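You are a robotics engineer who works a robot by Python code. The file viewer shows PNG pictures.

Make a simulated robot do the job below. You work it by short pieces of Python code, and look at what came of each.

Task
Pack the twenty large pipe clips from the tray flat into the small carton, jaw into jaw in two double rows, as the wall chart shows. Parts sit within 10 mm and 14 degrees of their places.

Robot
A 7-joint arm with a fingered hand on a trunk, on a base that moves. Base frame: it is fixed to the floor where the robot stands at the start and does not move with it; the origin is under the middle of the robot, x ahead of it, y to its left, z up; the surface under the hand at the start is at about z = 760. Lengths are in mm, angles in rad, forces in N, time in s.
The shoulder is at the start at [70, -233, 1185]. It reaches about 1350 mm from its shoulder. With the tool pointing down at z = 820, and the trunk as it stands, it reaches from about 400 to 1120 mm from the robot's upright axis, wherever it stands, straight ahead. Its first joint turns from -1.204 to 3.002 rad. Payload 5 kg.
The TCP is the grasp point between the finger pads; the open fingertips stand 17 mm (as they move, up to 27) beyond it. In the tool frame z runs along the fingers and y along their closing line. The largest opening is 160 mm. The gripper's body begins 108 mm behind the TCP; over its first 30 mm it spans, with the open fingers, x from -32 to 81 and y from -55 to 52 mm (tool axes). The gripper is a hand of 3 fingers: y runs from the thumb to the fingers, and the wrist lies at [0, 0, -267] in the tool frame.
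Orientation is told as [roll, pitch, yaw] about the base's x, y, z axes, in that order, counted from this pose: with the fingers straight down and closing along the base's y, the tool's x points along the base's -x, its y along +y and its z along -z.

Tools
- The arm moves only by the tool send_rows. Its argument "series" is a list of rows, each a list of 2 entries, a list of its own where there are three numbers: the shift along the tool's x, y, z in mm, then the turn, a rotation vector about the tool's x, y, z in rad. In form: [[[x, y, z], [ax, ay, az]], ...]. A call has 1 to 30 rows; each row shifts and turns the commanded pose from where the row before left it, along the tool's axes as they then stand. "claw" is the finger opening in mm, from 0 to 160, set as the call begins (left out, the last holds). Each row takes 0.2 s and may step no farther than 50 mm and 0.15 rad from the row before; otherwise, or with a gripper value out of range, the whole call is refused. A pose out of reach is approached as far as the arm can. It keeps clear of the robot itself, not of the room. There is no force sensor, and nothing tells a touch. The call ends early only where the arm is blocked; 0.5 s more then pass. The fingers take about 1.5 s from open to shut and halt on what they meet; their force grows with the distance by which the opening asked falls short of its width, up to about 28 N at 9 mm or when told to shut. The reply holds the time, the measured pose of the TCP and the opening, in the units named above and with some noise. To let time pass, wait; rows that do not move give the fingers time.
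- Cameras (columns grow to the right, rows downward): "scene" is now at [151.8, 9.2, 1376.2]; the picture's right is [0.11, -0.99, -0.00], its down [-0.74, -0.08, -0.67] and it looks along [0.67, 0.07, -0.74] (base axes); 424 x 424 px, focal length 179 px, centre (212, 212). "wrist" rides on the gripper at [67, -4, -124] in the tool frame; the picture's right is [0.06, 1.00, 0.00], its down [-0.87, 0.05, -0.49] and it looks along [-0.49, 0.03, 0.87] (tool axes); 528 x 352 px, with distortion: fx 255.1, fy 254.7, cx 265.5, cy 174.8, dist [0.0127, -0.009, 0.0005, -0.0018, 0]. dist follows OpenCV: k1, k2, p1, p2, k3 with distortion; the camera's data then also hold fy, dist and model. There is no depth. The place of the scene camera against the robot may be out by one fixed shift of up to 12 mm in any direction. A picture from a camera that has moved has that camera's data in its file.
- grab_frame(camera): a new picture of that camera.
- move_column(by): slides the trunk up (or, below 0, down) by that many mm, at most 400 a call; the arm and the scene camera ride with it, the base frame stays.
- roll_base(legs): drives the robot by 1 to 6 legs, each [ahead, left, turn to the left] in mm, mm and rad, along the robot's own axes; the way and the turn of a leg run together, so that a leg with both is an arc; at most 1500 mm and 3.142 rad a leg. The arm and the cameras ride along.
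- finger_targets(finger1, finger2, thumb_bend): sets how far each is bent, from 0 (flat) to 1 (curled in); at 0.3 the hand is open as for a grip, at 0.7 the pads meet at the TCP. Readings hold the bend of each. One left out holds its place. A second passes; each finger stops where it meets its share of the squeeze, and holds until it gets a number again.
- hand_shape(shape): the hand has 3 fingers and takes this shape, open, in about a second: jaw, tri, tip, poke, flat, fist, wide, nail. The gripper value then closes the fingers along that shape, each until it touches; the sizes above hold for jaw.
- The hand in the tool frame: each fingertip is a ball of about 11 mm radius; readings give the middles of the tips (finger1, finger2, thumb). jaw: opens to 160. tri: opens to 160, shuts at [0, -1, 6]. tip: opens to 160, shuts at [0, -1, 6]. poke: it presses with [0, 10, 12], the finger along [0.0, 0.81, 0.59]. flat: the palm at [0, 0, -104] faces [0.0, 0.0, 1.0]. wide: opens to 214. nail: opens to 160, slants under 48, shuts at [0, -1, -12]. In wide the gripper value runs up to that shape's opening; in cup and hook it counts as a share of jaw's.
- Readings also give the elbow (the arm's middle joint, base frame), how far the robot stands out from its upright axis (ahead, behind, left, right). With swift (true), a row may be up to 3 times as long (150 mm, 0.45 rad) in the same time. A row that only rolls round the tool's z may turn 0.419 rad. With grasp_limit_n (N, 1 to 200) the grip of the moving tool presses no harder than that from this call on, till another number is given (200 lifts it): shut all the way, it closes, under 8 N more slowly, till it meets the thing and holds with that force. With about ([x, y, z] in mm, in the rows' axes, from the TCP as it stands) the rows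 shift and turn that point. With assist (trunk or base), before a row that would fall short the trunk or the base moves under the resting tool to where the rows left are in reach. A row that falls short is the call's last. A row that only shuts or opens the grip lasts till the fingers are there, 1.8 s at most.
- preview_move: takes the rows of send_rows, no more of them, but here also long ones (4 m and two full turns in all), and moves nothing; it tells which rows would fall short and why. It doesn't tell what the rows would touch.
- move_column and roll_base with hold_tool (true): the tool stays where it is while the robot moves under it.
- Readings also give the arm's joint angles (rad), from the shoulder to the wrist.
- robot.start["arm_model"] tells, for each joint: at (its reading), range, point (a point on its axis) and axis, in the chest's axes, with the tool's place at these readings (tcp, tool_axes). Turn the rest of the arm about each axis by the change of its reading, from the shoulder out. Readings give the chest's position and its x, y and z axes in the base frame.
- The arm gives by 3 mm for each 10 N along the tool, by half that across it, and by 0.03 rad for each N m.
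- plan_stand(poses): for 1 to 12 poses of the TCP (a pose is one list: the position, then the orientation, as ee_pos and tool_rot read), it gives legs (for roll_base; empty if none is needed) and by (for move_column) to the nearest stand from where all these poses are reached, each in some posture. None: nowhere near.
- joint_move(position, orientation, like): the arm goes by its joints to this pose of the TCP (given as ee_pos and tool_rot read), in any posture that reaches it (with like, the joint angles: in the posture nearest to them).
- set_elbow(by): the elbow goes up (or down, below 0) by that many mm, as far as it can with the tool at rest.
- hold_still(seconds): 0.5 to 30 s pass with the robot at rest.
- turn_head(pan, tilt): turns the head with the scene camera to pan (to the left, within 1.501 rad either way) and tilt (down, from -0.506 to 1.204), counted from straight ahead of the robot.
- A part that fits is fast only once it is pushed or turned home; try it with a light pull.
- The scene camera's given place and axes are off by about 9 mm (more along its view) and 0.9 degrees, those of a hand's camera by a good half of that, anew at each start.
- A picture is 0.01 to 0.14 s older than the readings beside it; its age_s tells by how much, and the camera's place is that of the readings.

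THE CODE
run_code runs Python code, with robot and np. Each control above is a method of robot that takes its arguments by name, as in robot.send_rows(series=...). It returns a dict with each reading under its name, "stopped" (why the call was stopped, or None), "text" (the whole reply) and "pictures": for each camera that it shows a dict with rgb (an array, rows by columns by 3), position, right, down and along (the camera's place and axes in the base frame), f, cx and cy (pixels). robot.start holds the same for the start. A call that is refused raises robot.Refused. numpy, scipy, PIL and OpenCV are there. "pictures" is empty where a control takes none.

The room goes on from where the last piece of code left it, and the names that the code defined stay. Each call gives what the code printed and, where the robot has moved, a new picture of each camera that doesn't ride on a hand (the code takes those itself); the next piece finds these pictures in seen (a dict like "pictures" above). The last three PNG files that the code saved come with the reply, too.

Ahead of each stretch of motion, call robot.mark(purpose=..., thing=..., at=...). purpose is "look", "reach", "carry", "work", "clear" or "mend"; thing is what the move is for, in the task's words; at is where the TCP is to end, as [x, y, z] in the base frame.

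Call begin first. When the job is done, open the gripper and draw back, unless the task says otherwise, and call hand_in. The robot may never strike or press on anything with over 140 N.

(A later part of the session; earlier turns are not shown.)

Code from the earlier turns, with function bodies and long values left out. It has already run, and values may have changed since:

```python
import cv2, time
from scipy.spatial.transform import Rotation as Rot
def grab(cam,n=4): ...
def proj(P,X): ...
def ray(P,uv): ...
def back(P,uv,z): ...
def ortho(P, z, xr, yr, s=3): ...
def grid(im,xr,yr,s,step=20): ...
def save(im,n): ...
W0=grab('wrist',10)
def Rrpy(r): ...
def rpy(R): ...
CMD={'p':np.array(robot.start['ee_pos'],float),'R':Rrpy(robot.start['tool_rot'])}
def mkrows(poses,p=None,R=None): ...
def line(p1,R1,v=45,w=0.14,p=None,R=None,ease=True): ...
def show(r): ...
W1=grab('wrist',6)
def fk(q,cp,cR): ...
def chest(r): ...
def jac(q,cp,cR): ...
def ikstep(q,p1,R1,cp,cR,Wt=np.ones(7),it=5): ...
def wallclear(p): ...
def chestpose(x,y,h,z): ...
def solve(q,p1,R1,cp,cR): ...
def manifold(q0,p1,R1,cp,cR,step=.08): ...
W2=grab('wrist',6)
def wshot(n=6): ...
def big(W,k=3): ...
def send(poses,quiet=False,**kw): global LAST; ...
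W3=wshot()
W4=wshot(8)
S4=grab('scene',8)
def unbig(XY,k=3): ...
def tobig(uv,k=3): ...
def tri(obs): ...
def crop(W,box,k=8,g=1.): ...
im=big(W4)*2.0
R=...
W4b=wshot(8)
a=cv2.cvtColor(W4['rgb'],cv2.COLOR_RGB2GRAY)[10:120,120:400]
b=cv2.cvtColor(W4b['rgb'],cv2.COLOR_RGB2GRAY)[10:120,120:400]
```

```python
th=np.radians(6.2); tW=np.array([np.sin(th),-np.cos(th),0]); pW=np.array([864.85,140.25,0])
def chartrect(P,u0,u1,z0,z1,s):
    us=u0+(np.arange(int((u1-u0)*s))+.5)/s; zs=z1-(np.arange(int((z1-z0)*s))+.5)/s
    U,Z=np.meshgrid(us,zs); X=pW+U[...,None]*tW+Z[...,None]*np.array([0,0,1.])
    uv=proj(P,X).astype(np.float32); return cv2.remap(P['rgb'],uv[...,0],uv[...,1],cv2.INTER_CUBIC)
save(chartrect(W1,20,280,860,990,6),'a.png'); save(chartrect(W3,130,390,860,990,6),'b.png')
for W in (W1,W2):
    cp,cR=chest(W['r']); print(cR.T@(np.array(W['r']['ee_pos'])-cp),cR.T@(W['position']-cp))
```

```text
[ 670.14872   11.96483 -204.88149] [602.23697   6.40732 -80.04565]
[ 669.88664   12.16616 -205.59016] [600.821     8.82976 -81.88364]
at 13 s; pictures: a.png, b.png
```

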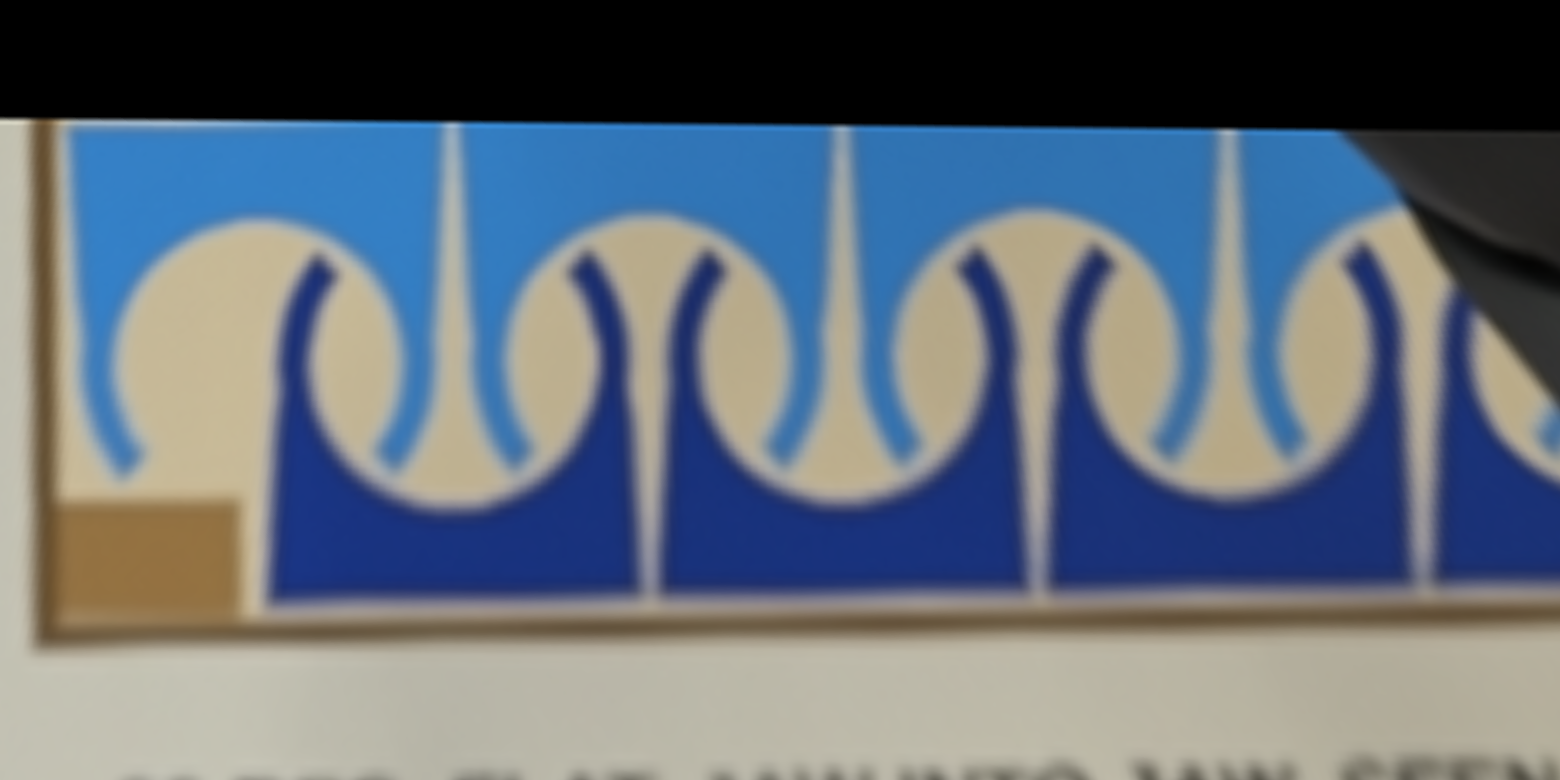

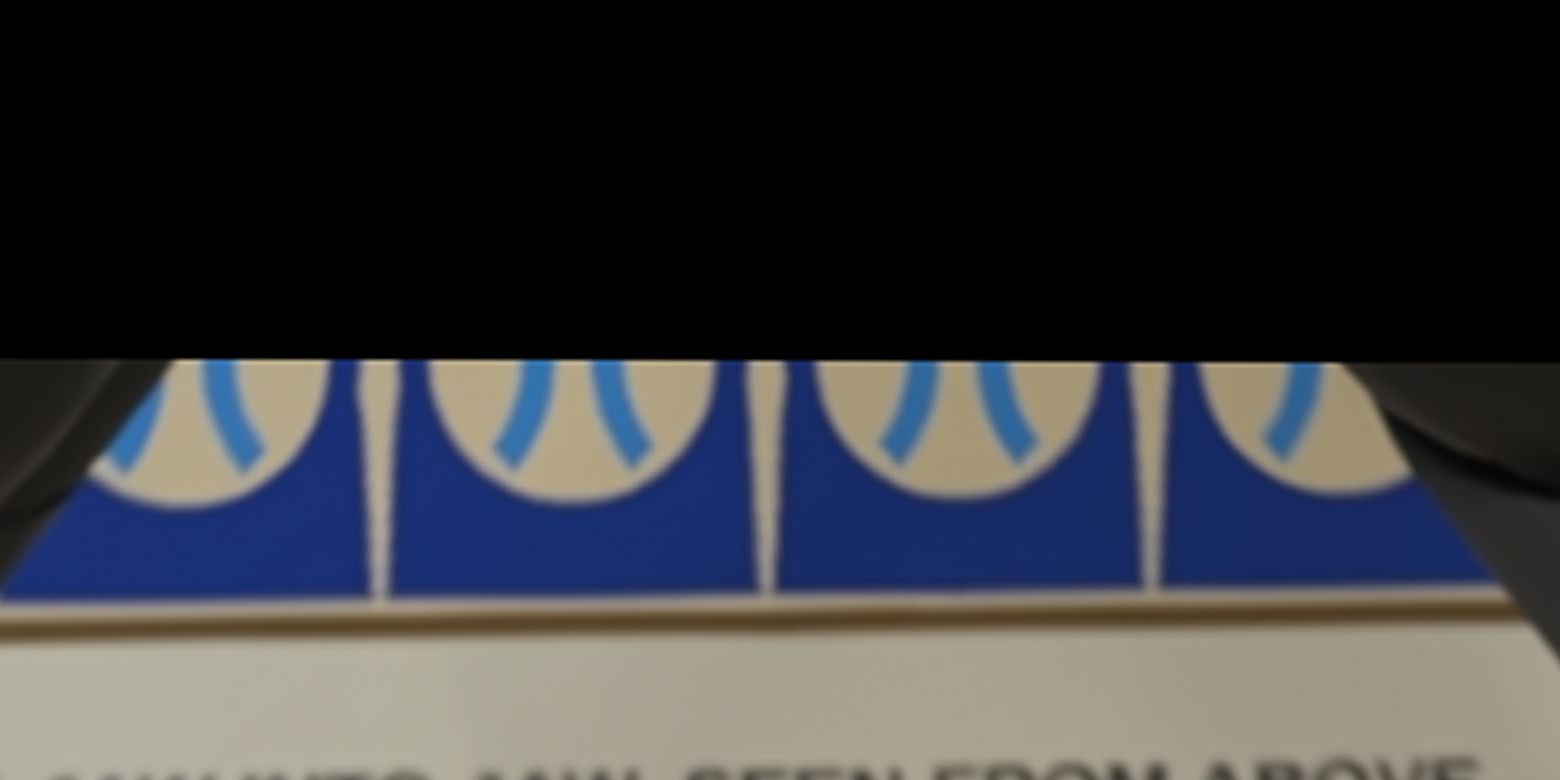

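```python
from scipy.optimize import least_squares
from scipy.ndimage import map_coordinates, gaussian_filter
W0['r']={k:v for k,v in robot.start.items() if k!='pictures'}
VIEWS=[W0,W1,W2,W3,W4]
def toolpose(W): return np.array(W['r']['ee_pos'],float),Rrpy(W['r']['tool_rot'])
Rc0=Rot.from_matrix([toolpose(W)[1].T@np.array([W['right'],W['down'],W['along']]).T for W in VIEWS]).mean().as_matrix()
tc0=np.mean([toolpose(W)[1].T@(W['position']-toolpose(W)[0]) for W in VIEWS],0)
HE=np.zeros(6)
def camof(W,he=None,dv=None):
    he=HE if he is None else he; p,R=toolpose(W)
    if dv is not None: p=p+dv[:3]; R=Rot.from_rotvec(np.asarray(dv[3:])/1000).as_matrix()@R
    Rc=R@Rot.from_rotvec(he[3:]/1000).as_matrix()@Rc0
    return dict(position=p+R@(tc0+he[:3]),right=Rc[:,0],down=Rc[:,1],along=Rc[:,2],f=W['f'],fy=W['fy'],cx=W['cx'],cy=W['cy'],dist=W['dist'],rgb=W['rgb'])
SH=np.array([26.3,20.5,19.4,16.0,0.728,19.0]) # back, half width, Ro, Ri, tip angle, height
def outline(sh=None):
    bk,hw,Ro,Ri,ta,H=SH if sh is None else sh
    half=[(-bk,t) for t in np.linspace(0,hw,8)]
    half+=[(-bk+(bk-3)*t,hw+(Ro-.35-hw)*t) for t in np.linspace(0,1,9)[1:]]
    half+=[(Ro*np.sin(t),Ro*np.cos(t)) for t in np.linspace(0,ta,6)]
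    half+=[(Ri*np.sin(t),Ri*np.cos(t)) for t in np.linspace(ta,-np.pi/2,14)]
    h=np.array(half); return np.vstack([h,(h[1:-1]*[1,-1])[::-1]])
def clippts(pose,sh=None):
    # pose: x,y,z(bottom),yaw[,tilt x, tilt y]; returns bottom ring and top ring
    sh=SH if sh is None else sh; o=outline(sh); R=Rot.from_euler('z',pose[3]).as_matrix()
    if len(pose)>4: R=R@Rot.from_rotvec([pose[4],pose[5],0]).as_matrix()
    b=np.c_[o,np.zeros(len(o))]; t=b+[0,0,sh[5]]
    return np.vstack([b,t])@R.T+np.array(pose[:3])
NO=len(outline())
# segments: bottom, top, vertical
iN=np.arange(NO); SEG=np.vstack([np.c_[iN,(iN+1)%NO],np.c_[iN,(iN+1)%NO]+NO])
CORN=[7,21,22,NO-7,NO-21,NO-22,18,NO-18]
SEGA=np.r_[SEG[:,0],np.repeat(CORN,4)]; SEGB=np.r_[SEG[:,1],np.repeat(CORN,4)+NO]; SEGT=np.r_[np.full(len(SEG),.5),np.tile([.2,.4,.6,.8],len(CORN))]
KS=4
def silmask(uv,m=None,val=1):
    if m is None: m=np.zeros((352*KS,528*KS),np.uint8)
    q=np.round(((uv+.5)*KS-.5)*16).astype(np.int32)
    cv2.fillPoly(m,[q[:NO]],val,shift=4); cv2.fillPoly(m,[q[NO:]],val,shift=4)
    for i in range(NO): j=(i+1)%NO; cv2.fillConvexPoly(m,q[[i,j,j+NO,i+NO]],val,shift=4)
    return m
def at(m,uv,k=KS,out=1):
    q=np.round((uv+.5)*k-.5).astype(int); ok=(q[...,0]>=0)&(q[...,1]>=0)&(q[...,0]<m.shape[1])&(q[...,1]<m.shape[0])
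    r=np.full(q.shape[:-1],out,m.dtype); r[ok]=m[q[ok][:,1],q[ok][:,0]]; return r
def blue(W): 
    if 'blue' not in W: W['blue']=W['rgb'][...,2]-W['rgb'][...,0]
    return W['blue']
def edgefind(im,p,n,rng,sign=-1):
    s=np.arange(-rng-1,rng+1.01,.25); q=p[:,None,:]+s[None,:,None]*n[:,None,:]; tt=np.c_[-n[:,1],n[:,0]]
    if im.ndim==2:
        v=sum(map_coordinates(im,[q[...,1]+k*tt[:,1:2],q[...,0]+k*tt[:,0:1]],order=3,mode='nearest') for k in (-.7,.7))/2
        g=(v[:,6:]-v[:,:-6])/1.5; g=np.abs(g) if sign==0 else sign*g
    sg=s[3:-3]; i=np.argmax(g,1); ok=(i>0)&(i<len(sg)-1); i=np.clip(i,1,len(sg)-2); k=np.arange(len(p))
    a,b,c=g[k,i-1],g[k,i],g[k,i+1]; d=sg[i]+.25*np.clip(.5*(a-c)/np.minimum(a-2*b+c,-1e-6),-1,1)
    return d,b,ok
def clipcorr(W,C,poses,rng=2.5,sh=None,which=None,thr=12):
    uvs=[proj(C,clippts(p,sh)) for p in poses]
    vis=[k for k,u in enumerate(uvs) if np.all((clippts(poses[k],sh)-C['position'])@C['along']>20) and u[:,0].max()>0 and u[:,0].min()<528 and u[:,1].max()>0 and u[:,1].min()<352 and np.abs(u).max()<1500]
    m=np.zeros((352*KS,528*KS),np.uint8)
    for k in vis: silmask(uvs[k],m)
    out=[]
    for k in vis:
        if which is not None and k not in which: continue
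        u=uvs[k]; p=u[SEGA]*(1-SEGT[:,None])+u[SEGB]*SEGT[:,None]; t=u[SEGB]-u[SEGA]; L=np.linalg.norm(t,axis=1)+1e-9; n=np.c_[-t[:,1],t[:,0]]/L[:,None]
        fl=at(m,p+.6*n)>0; n[fl]*=-1
        ok=(at(m,p+.6*n)==0)&(at(m,p+2*n)==0)&(at(m,p+3.5*n)==0)&(L>.7)&(p[:,0]>4)&(p[:,0]<523)&(p[:,1]>4)&(p[:,1]<347)
        if 'fm' in W: ok&=(at(W['fm'],p+2*n,1)==0)&(at(W['fm'],p-2*n,1)==0)
        idx=np.nonzero(ok)[0]
        if len(idx)<5: continue
        d,g,o=edgefind(blue(W),p[idx],n[idx],rng); o&=g>thr; idx=idx[o]
        if len(idx)>=5: out.append((k,idx,p[idx]+d[o,None]*n[idx],n[idx]))
    return out
def clipres(C,pose,c,sh=None):
    k,idx,q,n=c; X=clippts(pose,sh); X=X[SEGA[idx]]*(1-SEGT[idx,None])+X[SEGB[idx]]*SEGT[idx,None]
    return np.sum((proj(C,X)-q)*n,1)
def drawclips(W,C,poses,k=3,im=None,col=(255,255,0),lab=True):
    im=np.clip(big(W,k),0,255).astype(np.uint8).copy() if im is None else im
    for j,p in enumerate(poses):
        X=clippts(p)
        if np.any((X-C['position'])@C['along']<20): continue
        u=tobig(proj(C,X),k)
        if np.abs(u).max()>5000: continue
        cv2.polylines(im,[np.round(u[NO:]*16).astype(np.int32)],True,col,1,cv2.LINE_AA,4)
        for q in u[:NO]: cv2.circle(im,(int(round(q[0])),int(round(q[1]))),1,(255,80,80),-1)
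        if lab: q=u[NO:].mean(0); cv2.putText(im,str(j),(int(q[0]),int(q[1])),0,.6,(255,255,255),1)
    return im
# first guesses from the start picture: (two back corners in the 2x ortho at z=765)
G=[((146,610),(177,530)),((347,507),(412,562)),((515,523),(530,608)),((520,490),(612,468)),((745,453),(766,540)),((790,586),(770,503)),
   ((164,405),(245,443)),((367,475),(281,468)),((473,380),(562,355)),((700,400),(612,395)),((770,400),(862,345)),
   ((198,273),(247,352)),((468,352),(437,267)),((835,330),(755,305)),((292,305),(243,228)),((195,150),(215,240)),((410,238),(378,152)),((492,135),(567,84)),((738,200),(650,215)),((790,190),(785,108))]
TR=[]
for a,b in G:
    A,B=[back(W0,proj(W0,np.array([880-q[1]/2,440-q[0]/2,765.])),781) for q in (a,b)]
    d=(B-A)[:2]; d/=np.linalg.norm(d); ax=np.array([-d[1],d[0]])*-1; c=(A+B)[:2]/2+ax*26.3
    TR.append([c[0],c[1],762,np.arctan2(ax[1],ax[0])])
TR=np.array(TR); save(drawclips(W0,camof(W0),TR),'a.png')
```

```text
at 13 s; pictures: a.png
```

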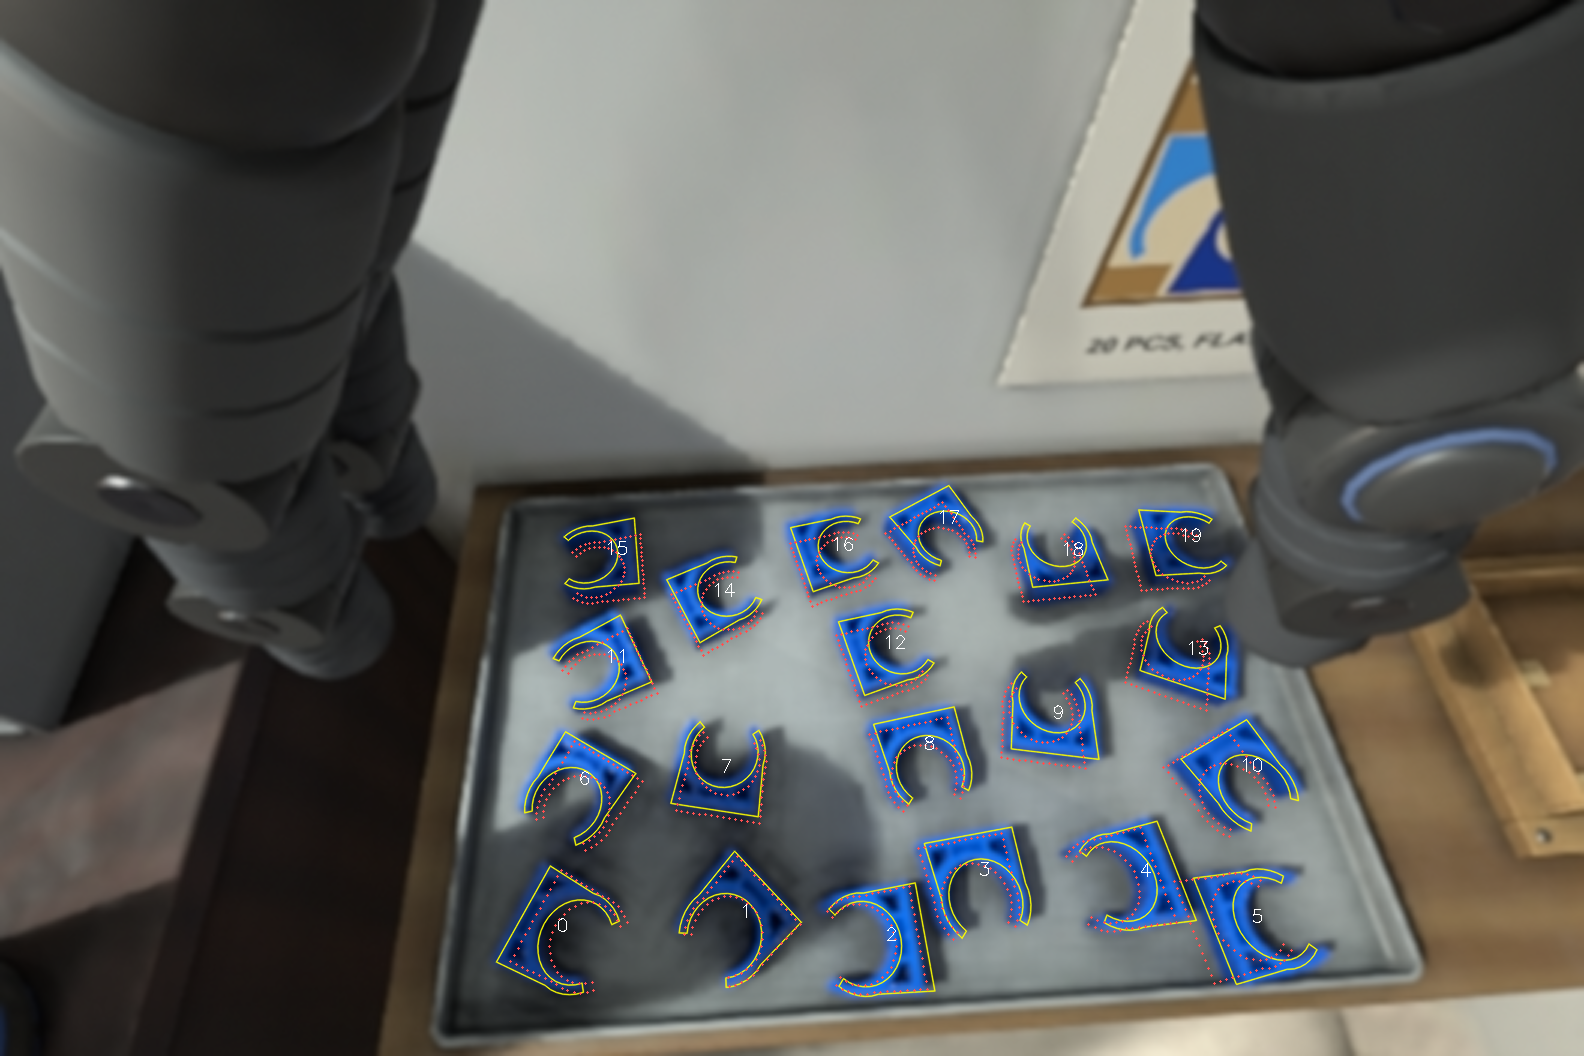

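```python
def polymask(polys):
    m=np.zeros((352,528),np.uint8)
    for p in polys: cv2.fillPoly(m,[np.round(unbig(p)).astype(np.int32)],1)
    return m
W0['fm']=polymask([[(0,0),(490,0),(400,300),(440,520),(380,545),(395,650),(340,685),(165,610),(15,470),(0,230)],[(1195,0),(1255,350),(1255,520),(1220,600),(1290,675),(1475,610),(1584,470),(1584,0)]])
W1['fm']=W2['fm']=polymask([[(0,0),(480,0),(395,250),(470,370),(535,510),(490,560),(498,650),(450,690),(220,625),(0,490)],[(1190,0),(1320,355),(1175,470),(1115,610),(1180,668),(1390,615),(1584,490),(1584,0)]])
W3['fm']=polymask([[(0,0),(475,0),(395,230),(560,360),(690,420),(690,500),(660,520),(670,620),(630,668),(380,650),(0,510)],[(1200,0),(1295,340),(1110,455),(970,480),(945,550),(970,612),(1200,630),(1584,510),(1584,0)]])
W4['fm']=polymask([[(0,0),(505,0),(460,245),(630,360),(760,420),(765,490),(735,520),(752,610),(710,672),(450,660),(85,500),(0,230)],[(1185,0),(1230,350),(1020,450),(890,470),(865,540),(890,607),(1120,628),(1570,500),(1584,0)]])
# carton: x,y,th,Lx,Ly,zfloor,ztop,wall,blockx,blocky,blocktop,b2x(front face of left mid block),b3x
CT=np.array([742.,-233.5,.112,112,240,762.5,786,3,13,20,779.5,-1,1])
def c2w(P,ct=None):
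    ct=CT if ct is None else ct; P=np.asarray(P,float); return P@Rot.from_euler('z',ct[2]).as_matrix().T+[ct[0],ct[1],0]
def blocks(ct=None):
    ct=CT if ct is None else ct; hx,hy=ct[3]/2,ct[4]/2; bx,by=ct[8],ct[9]
    return [(-hx,-hx+bx,hy-by,hy),(ct[11],ct[11]+bx,hy-by,hy),(ct[12]-bx,ct[12],-hy,-hy+by),(hx-bx,hx,-hy,-hy+by)]
def cartsegs(ct=None):
    ct=CT if ct is None else ct; hx,hy=ct[3]/2,ct[4]/2; zf,zt,w=ct[5:8]; S=[]
    for (a,b,z,kind) in ((hx,hy,zt,0),(hx+w,hy+w,zt,1),(hx,hy,zf,2)):
        c=[(a,b,z),(-a,b,z),(-a,-b,z),(a,-b,z)]
        for i in range(4): S.append((c[i],c[(i+1)%4],30 if i%2 else 16,kind))
    for x0,x1,y0,y1 in blocks(ct):
        yi=y0 if y0>0 else y1
        for z,kind in ((ct[10],3),(zf,4)):
            S+=[((x0,y0,z),(x0,y1,z),5,kind),((x1,y0,z),(x1,y1,z),5,kind),((x0,yi,z),(x1,yi,z),4,kind)]
    P=[];T=[];K=[]
    for a,b,n,kind in S:
        a,b=np.array(a),np.array(b); t=(np.arange(n)+1)/(n+1); P.append(a+t[:,None]*(b-a)); T.append(np.tile((b-a)/np.linalg.norm(b-a),(n,1))); K+=[kind]*n
    return np.vstack(P),np.vstack(T),np.array(K)
def cartboxes():
    hx,hy=CT[3]/2,CT[4]/2; zf,zt,w=CT[5:8]
    return [(hx,hx+w,-hy-w,hy+w,zf,zt),(-hx-w,-hx,-hy-w,hy+w,zf,zt),(-hx,hx,hy,hy+w,zf,zt),(-hx,hx,-hy-w,-hy,zf,zt)]+[b+(zf,CT[10]) for b in blocks()]
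def cartvis(C,Pl,eps=.25):
    o=Rot.from_euler('z',-CT[2]).apply(C['position']-[CT[0],CT[1],0]); d=o-Pl; v=np.ones(len(Pl),bool)
    for b in cartboxes():
        lo=np.array(b[::2])+eps; hi=np.array(b[1::2])-eps; t1=(lo-Pl)/(d+1e-9); t2=(hi-Pl)/(d+1e-9)
        tn=np.minimum(t1,t2).max(1); tf=np.maximum(t1,t2).min(1); v&=~((tn<tf)&(tf>0))
    return v
def gray(W):
    if 'gray' not in W: W['gray']=np.log(W['rgb']@np.array([.4,.45,.15],np.float32)+15)*100
    return W['gray']
def cartcorr(W,C,rng=2,kinds=(0,1,2,3,4),thr=3):
    Pl,T,K=cartsegs(); X=c2w(Pl); front=(X-C['position'])@C['along']>20; p=proj(C,X); t=proj(C,c2w(Pl+T))-p; n=np.c_[-t[:,1],t[:,0]]/np.linalg.norm(t,axis=1)[:,None]
    ok=front&cartvis(C,Pl)&(p[:,0]>4)&(p[:,0]<523)&(p[:,1]>4)&(p[:,1]<347)&np.isin(K,kinds)
    dd=X-C['position']; ok&=(np.abs(dd@C['right'])<1.15*(dd@C['along']))&(np.abs(dd@C['down'])<.8*(dd@C['along']))
    bm=(blue(W)>15).astype(np.uint8)|W.get('fm',0); bm=cv2.dilate(bm,np.ones((7,7),np.uint8)); ok&=at(bm,np.nan_to_num(p),1)==0
    idx=np.nonzero(ok)[0]
    if len(idx)==0: return None
    # wall tops are brighter than what lies beside them: use that sign
    zt=np.where(K==0,1,-1)[:,None]*np.c_[T[:,1],-T[:,0],0*T[:,0]]; sgn=np.sign(np.sum((proj(C,c2w(Pl+zt))-p)*n,1)); n=n*np.where(K<2,sgn,1)[:,None]
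    d=np.zeros(len(idx)); g=d.copy(); o=np.zeros(len(idx),bool)
    for sel,sg in ((K[idx]<2,1),(K[idx]>=2,0)):
        if sel.any(): d[sel],g[sel],o[sel]=edgefind(gray(W),p[idx[sel]],n[idx[sel]],rng,sg)
    o&=g>thr; idx=idx[o]
    return (idx,p[idx]+d[o,None]*n[idx],n[idx]) if len(idx)>5 else None
def cartres(C,c,ct=None,Pl=None):
    idx,q,n=c; Pl=cartsegs(ct)[0] if Pl is None else Pl; return np.sum((proj(C,c2w(Pl[idx],ct))-q)*n,1)
def drawcart(W,C,k=3,im=None):
    im=np.clip(big(W,k),0,255).astype(np.uint8).copy() if im is None else im
    Pl,T,K=cartsegs(); X=c2w(Pl); ok=cartvis(C,Pl)&((X-C['position'])@C['along']>20)
    for q in tobig(proj(C,X[ok]),k):
        if abs(q).max()<5000: cv2.circle(im,(int(round(q[0])),int(round(q[1]))),1,(0,255,0),-1)
    return im
save(drawcart(W3,camof(W3)),'a.png'); save(drawcart(W4,camof(W4)),'b.png'); save(drawclips(W2,camof(W2),TR),'c.png')
```

```text
at 13 s; pictures: a.png, b.png, c.png
```

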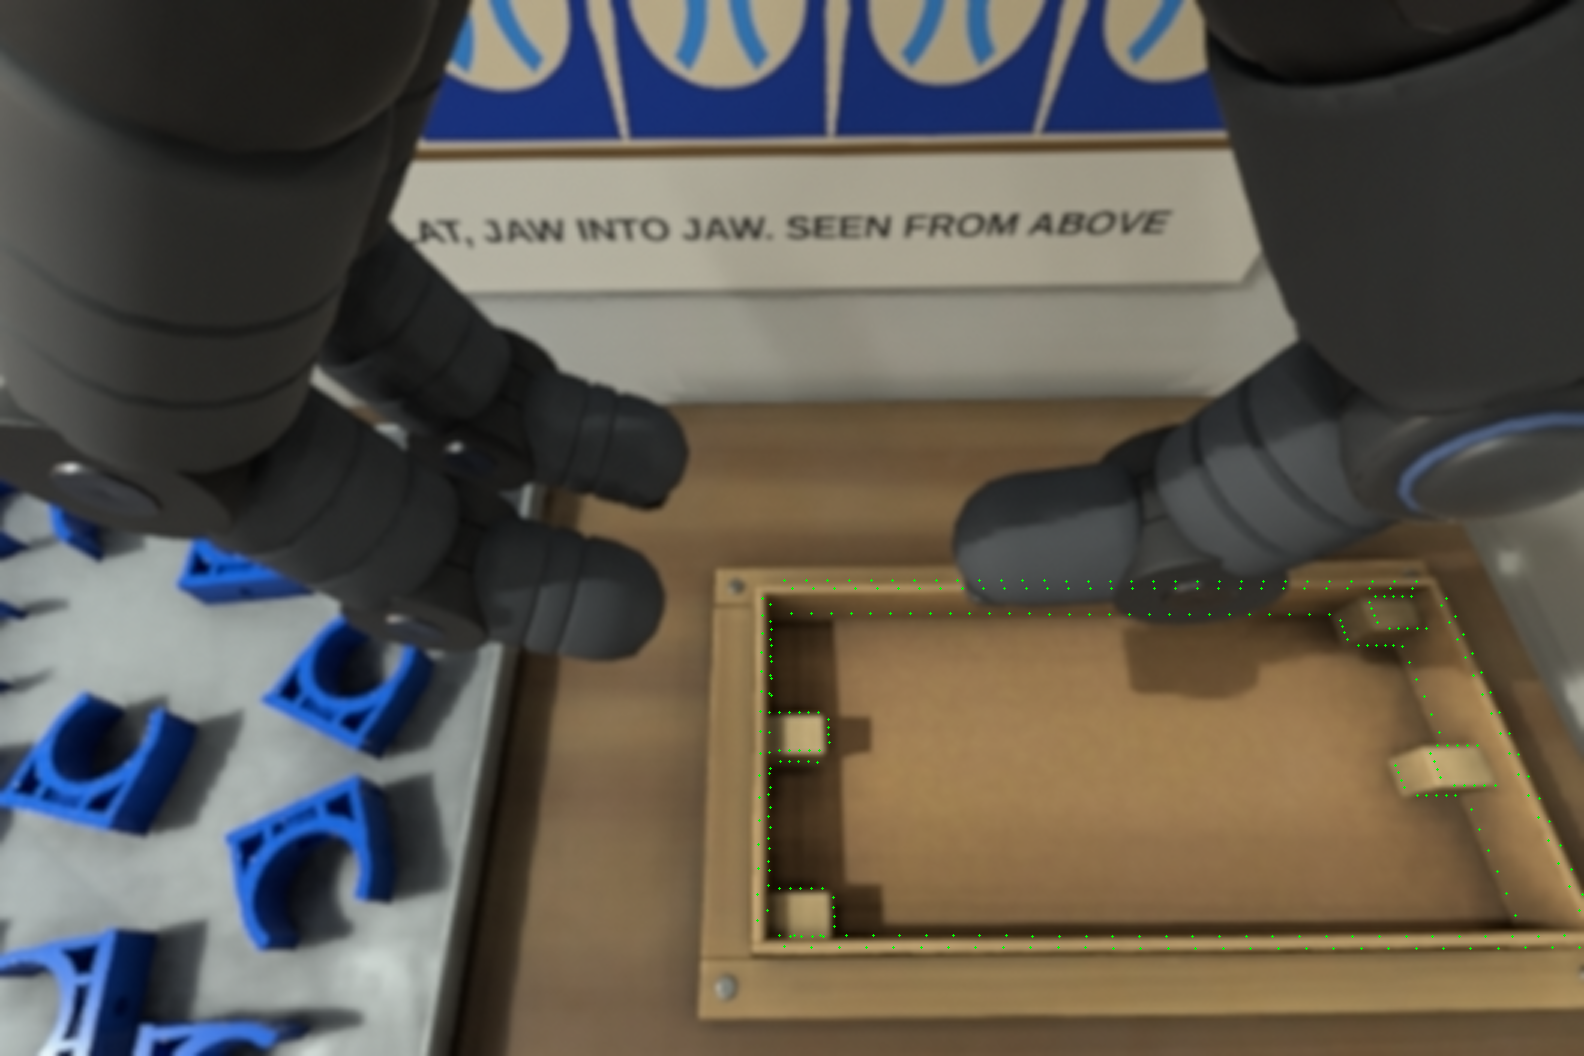

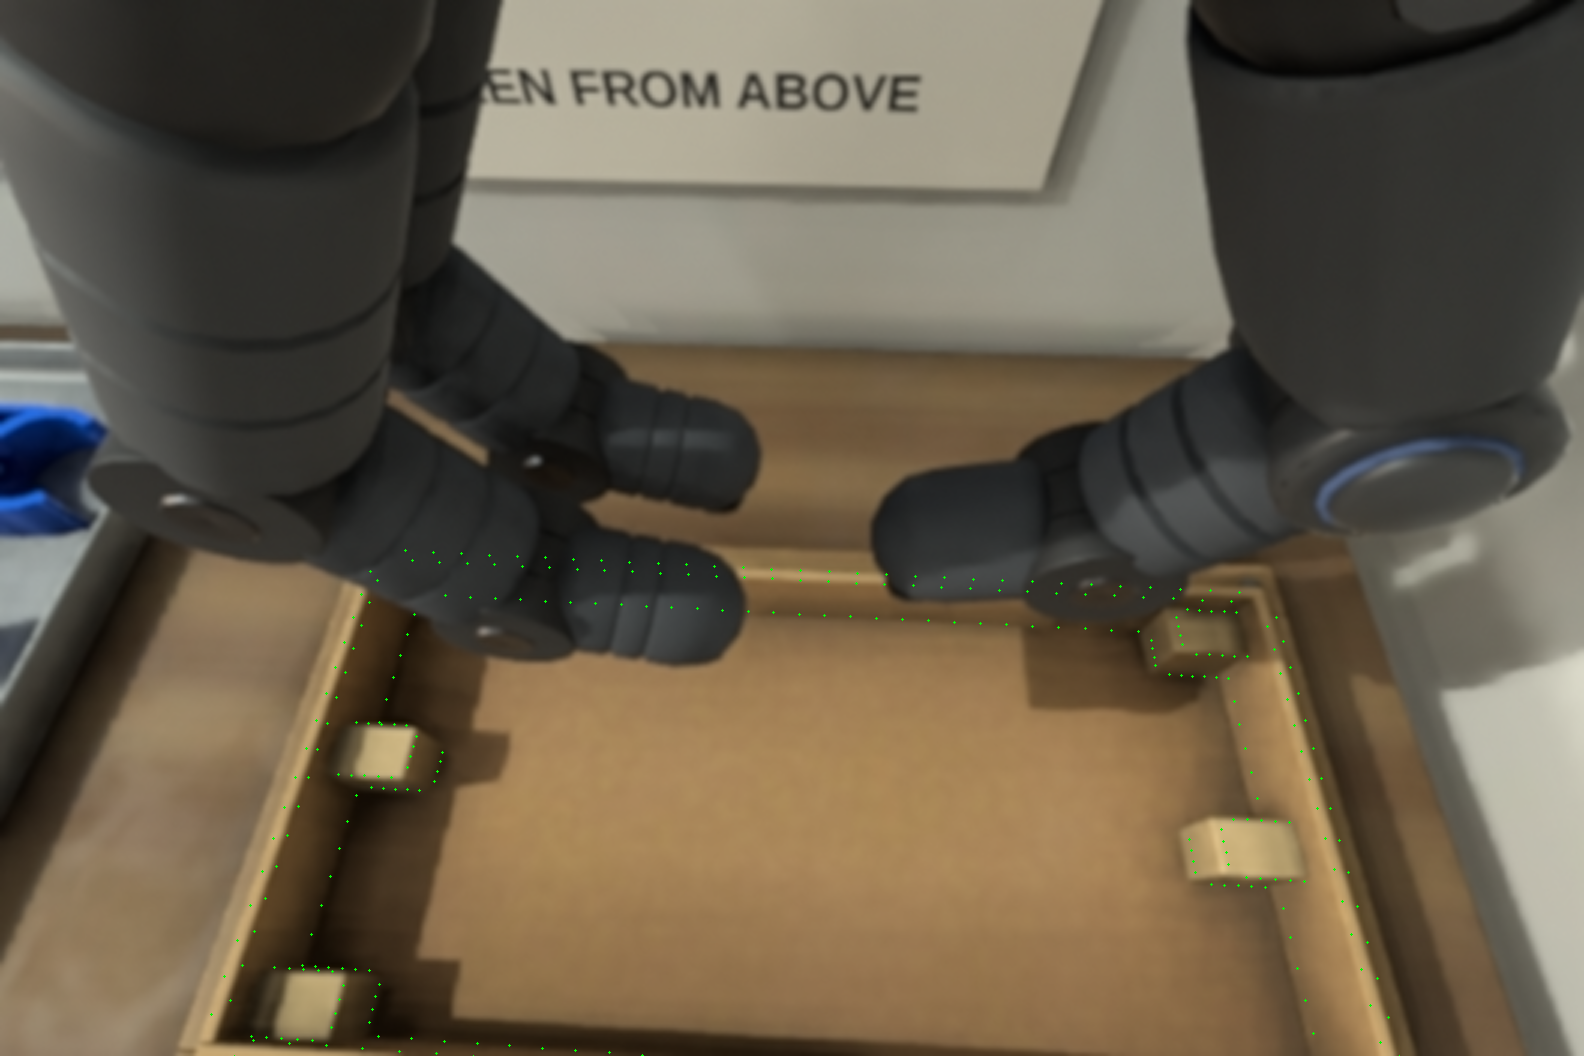

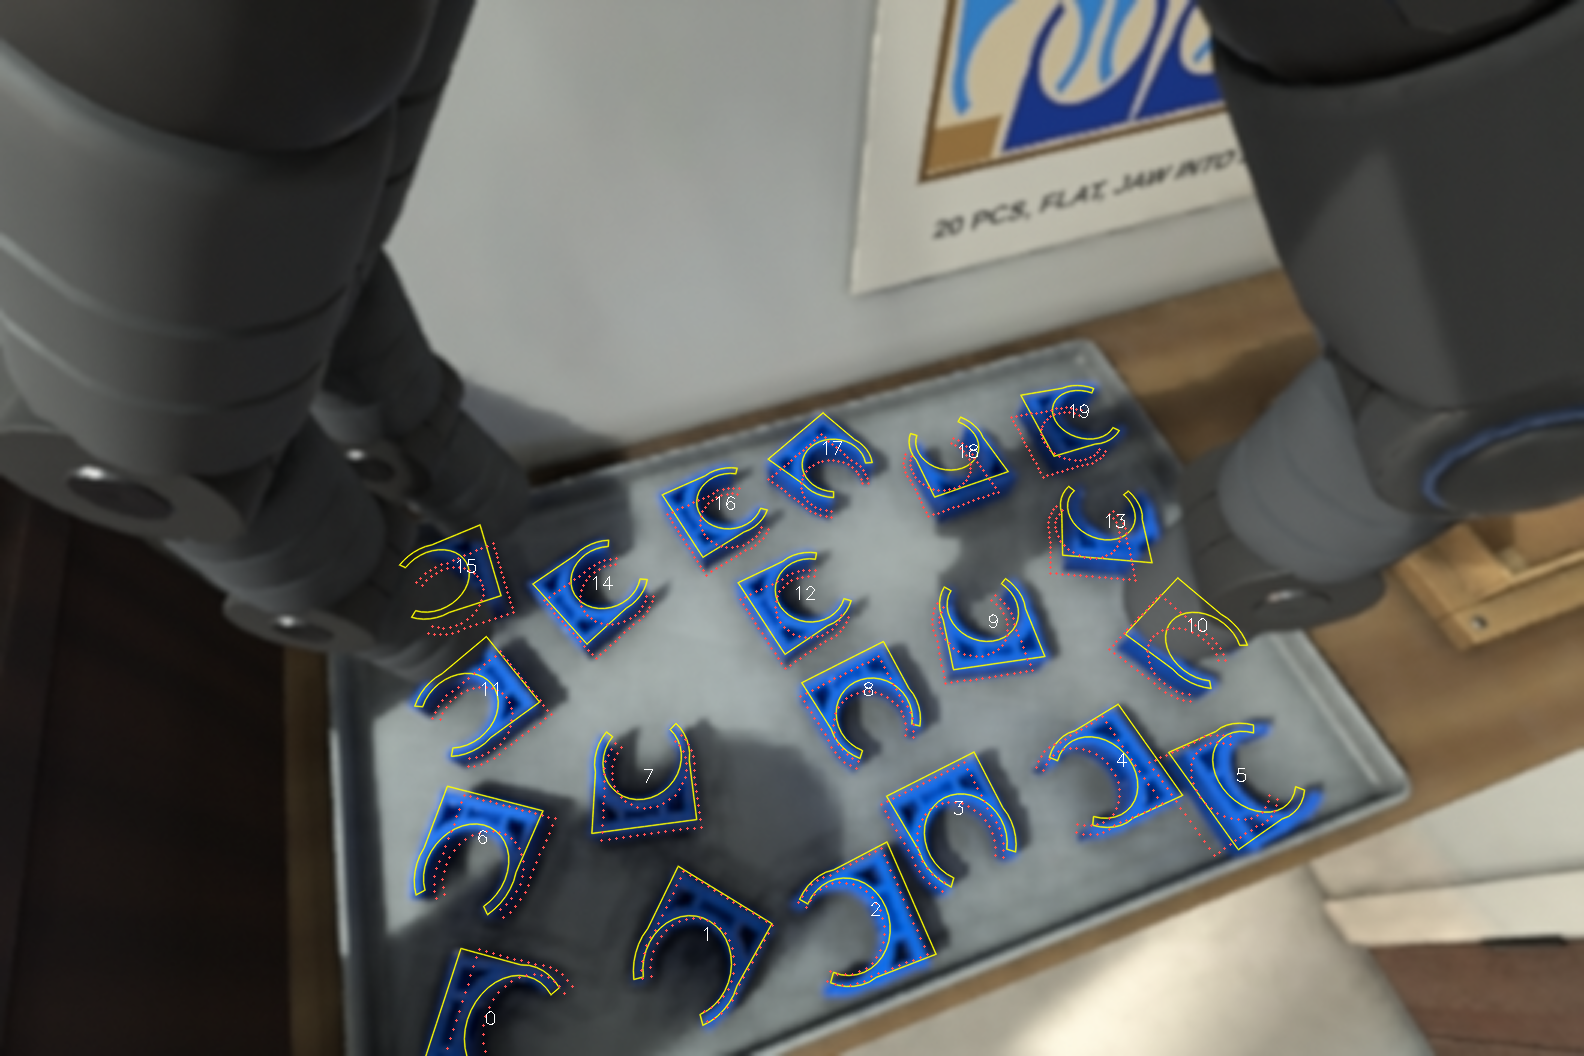

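```python
BIAS=0.3
for W in VIEWS: W['dv']=np.zeros(6); W['tray']=list(range(20))
def cam(W): return camof(W,HE,W.get('dv'))
def gn(fun,x0,it=4,h=None,loss=0.6,nrob=None):
    x=x0.copy()
    for i in range(it):
        r=fun(x); J=np.array([(fun(x+np.eye(len(x))[j]*1e-3)-r)/1e-3 for j in range(len(x))]).T
        dx=np.zeros(len(x))
        for k in range(6):
            rr=r+J@dx; w=np.ones(len(r)); n=len(r) if nrob is None else nrob; w[:n]=1/(1+(rr[:n]/loss)**2)
            Hs=(J.T*w)@J; dx=-np.linalg.solve(Hs+1e-9*np.eye(len(x)),(J.T*w)@r)
        x=x+dx
    return x,fun(x),np.sqrt(np.diag(np.linalg.inv(Hs+1e-9*np.eye(len(x)))))
TIPOBS=[(W4,np.array(W4['r']['fingertips']),unbig(np.array([[383+8,502+42],[425+10,197+40],[905+10,363+45]])/2+[480,330]))]
def bundle(views,rng,shape=True,it=2):
    global HE,SH,BIAS,CT
    cc=[clipcorr(W,cam(W),[TR[k] for k in W['tray']],rng) for W in views]; kc=[cartcorr(W,cam(W),rng) for W in views]
    nv=len(views); he0=HE.copy(); sh0=SH.copy(); ct0=CT.copy(); tr0=TR.copy()
    def unpack(x):
        tr=tr0.copy(); tr[:,[0,1,3]]+=x[27:87].reshape(20,3)*[1,1,.05]; tr[:,2]+=x[26]
        return he0+x[:6],sh0+x[6:12]*[1,1,1,1,.05,1],BIAS+x[12],ct0+x[13:26]*np.r_[1,1,.01,np.ones(10)],tr,[W['dv']+x[87+6*i:93+6*i] for i,W in enumerate(views)]
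    def fun(x):
        he,sh,bias,ct,tr,dv=unpack(x); R=[]; Pl=cartsegs(ct)[0]; X=[clippts(p,sh) for p in tr]
        for i,W in enumerate(views):
            C=camof(W,he,dv[i])
            if cc[i]:
                P=np.vstack([X[W['tray'][k]][SEGA[idx]]*(1-SEGT[idx,None])+X[W['tray'][k]][SEGB[idx]]*SEGT[idx,None] for k,idx,q,n in cc[i]])
                R.append(np.sum((proj(C,P)-np.vstack([c[2] for c in cc[i]]))*np.vstack([c[3] for c in cc[i]]),1)+bias)
            if kc[i]: R.append(cartres(C,kc[i],ct,Pl))
        fun.n=sum(map(len,R))
        for W,tips,uv in TIPOBS:
            p,Rt=toolpose(W); R.append((proj(camof(W,he),tips@Rt.T+p)-uv).ravel()*1.0)
        R+=[he/[4,4,4,9,9,9]*1.0,np.concatenate(dv)/np.tile([.4,.4,.4,1.2,1.2,1.2],nv)*1.0,x[6:12]*(.5 if shape else 100),x[12:87]*.05]
        return np.concatenate(R)
    x=np.zeros(87+6*nv); fun(x); x,r,sd=gn(fun,x,it,nrob=fun.n)
    HE,SH,BIAS,CT,tr,dv=unpack(x); TR[:]=tr
    for W,d in zip(views,dv): W['dv']=d
    print('n',fun.n,'med',np.median(abs(r[:fun.n])).round(3),'HE',HE.round(2),'SH',SH.round(2),'bias',round(BIAS,2),'trayz',TR[0,2].round(2)); return sd
t0=time.time()
for rng,sh in ((4,False),(3,False),(2.5,True),(2,True)): sd=bundle(VIEWS,rng,sh,it=1)
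print(CT.round(3)); print(sd[:27].round(2)); print(np.round([W['dv'] for W in VIEWS],2)); print(time.time()-t0)
save(drawclips(W3,cam(W3),TR,im=drawcart(W3,cam(W3))),'a.png'); save(drawcart(W4,cam(W4)),'b.png'); save(drawclips(W1,cam(W1),TR,im=drawcart(W1,cam(W1))),'c.png')
```

```text
n 4547 med 0.288 HE [-2.77  1.29 -2.85 -4.96  1.85 -5.35] SH [26.3  20.5  19.4  16.    0.73 19.  ] bias -0.04 trayz 764.05
n 5008 med 0.275 HE [-3.17  1.31 -2.27 -5.28  1.85 -5.64] SH [26.3  20.5  19.4  16.    0.73 19.  ] bias -0.06 trayz 763.49
n 4925 med 0.225 HE [-2.91  1.35 -2.36 -5.02  0.63 -5.47] SH [26.43 20.52 19.34 16.1   0.65 16.14] bias 0.31 trayz 765.14
n 5064 med 0.221 HE [-2.81  1.36 -2.4  -5.02  0.11 -5.3 ] SH [26.37 20.46 19.26 16.14  0.65 15.82] bias 0.4 trayz 765.43
[ 7.44404e+02 -2.28881e+02  1.28000e-01  1.11148e+02  2.39649e+02
  7.63223e+02  7.88062e+02  3.56800e+00  1.33750e+01  2.01530e+01
  7.80025e+02 -8.40000e-02  1.81000e-01]
[0.77 0.34 1.29 1.04 1.52 1.27 0.15 0.14 0.12 0.12 0.16 0.27 0.1  0.81
 0.51 0.16 0.29 0.52 1.31 1.29 0.11 0.17 0.17 1.31 0.21 0.26 1.28]
[[-0.51 -0.66 -0.21 -1.5   0.76  1.04]
 [-0.05 -0.31  0.28 -0.37  0.54  0.63]
 [ 0.63  0.82  0.04  1.01 -1.52  0.79]
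 [-0.09  0.02  0.09 -0.06 -0.05 -1.52]
 [ 0.02  0.13 -0.2   0.63  0.01 -0.89]]
16.302839756011963
at 13 s; pictures: a.png, b.png, c.png
```

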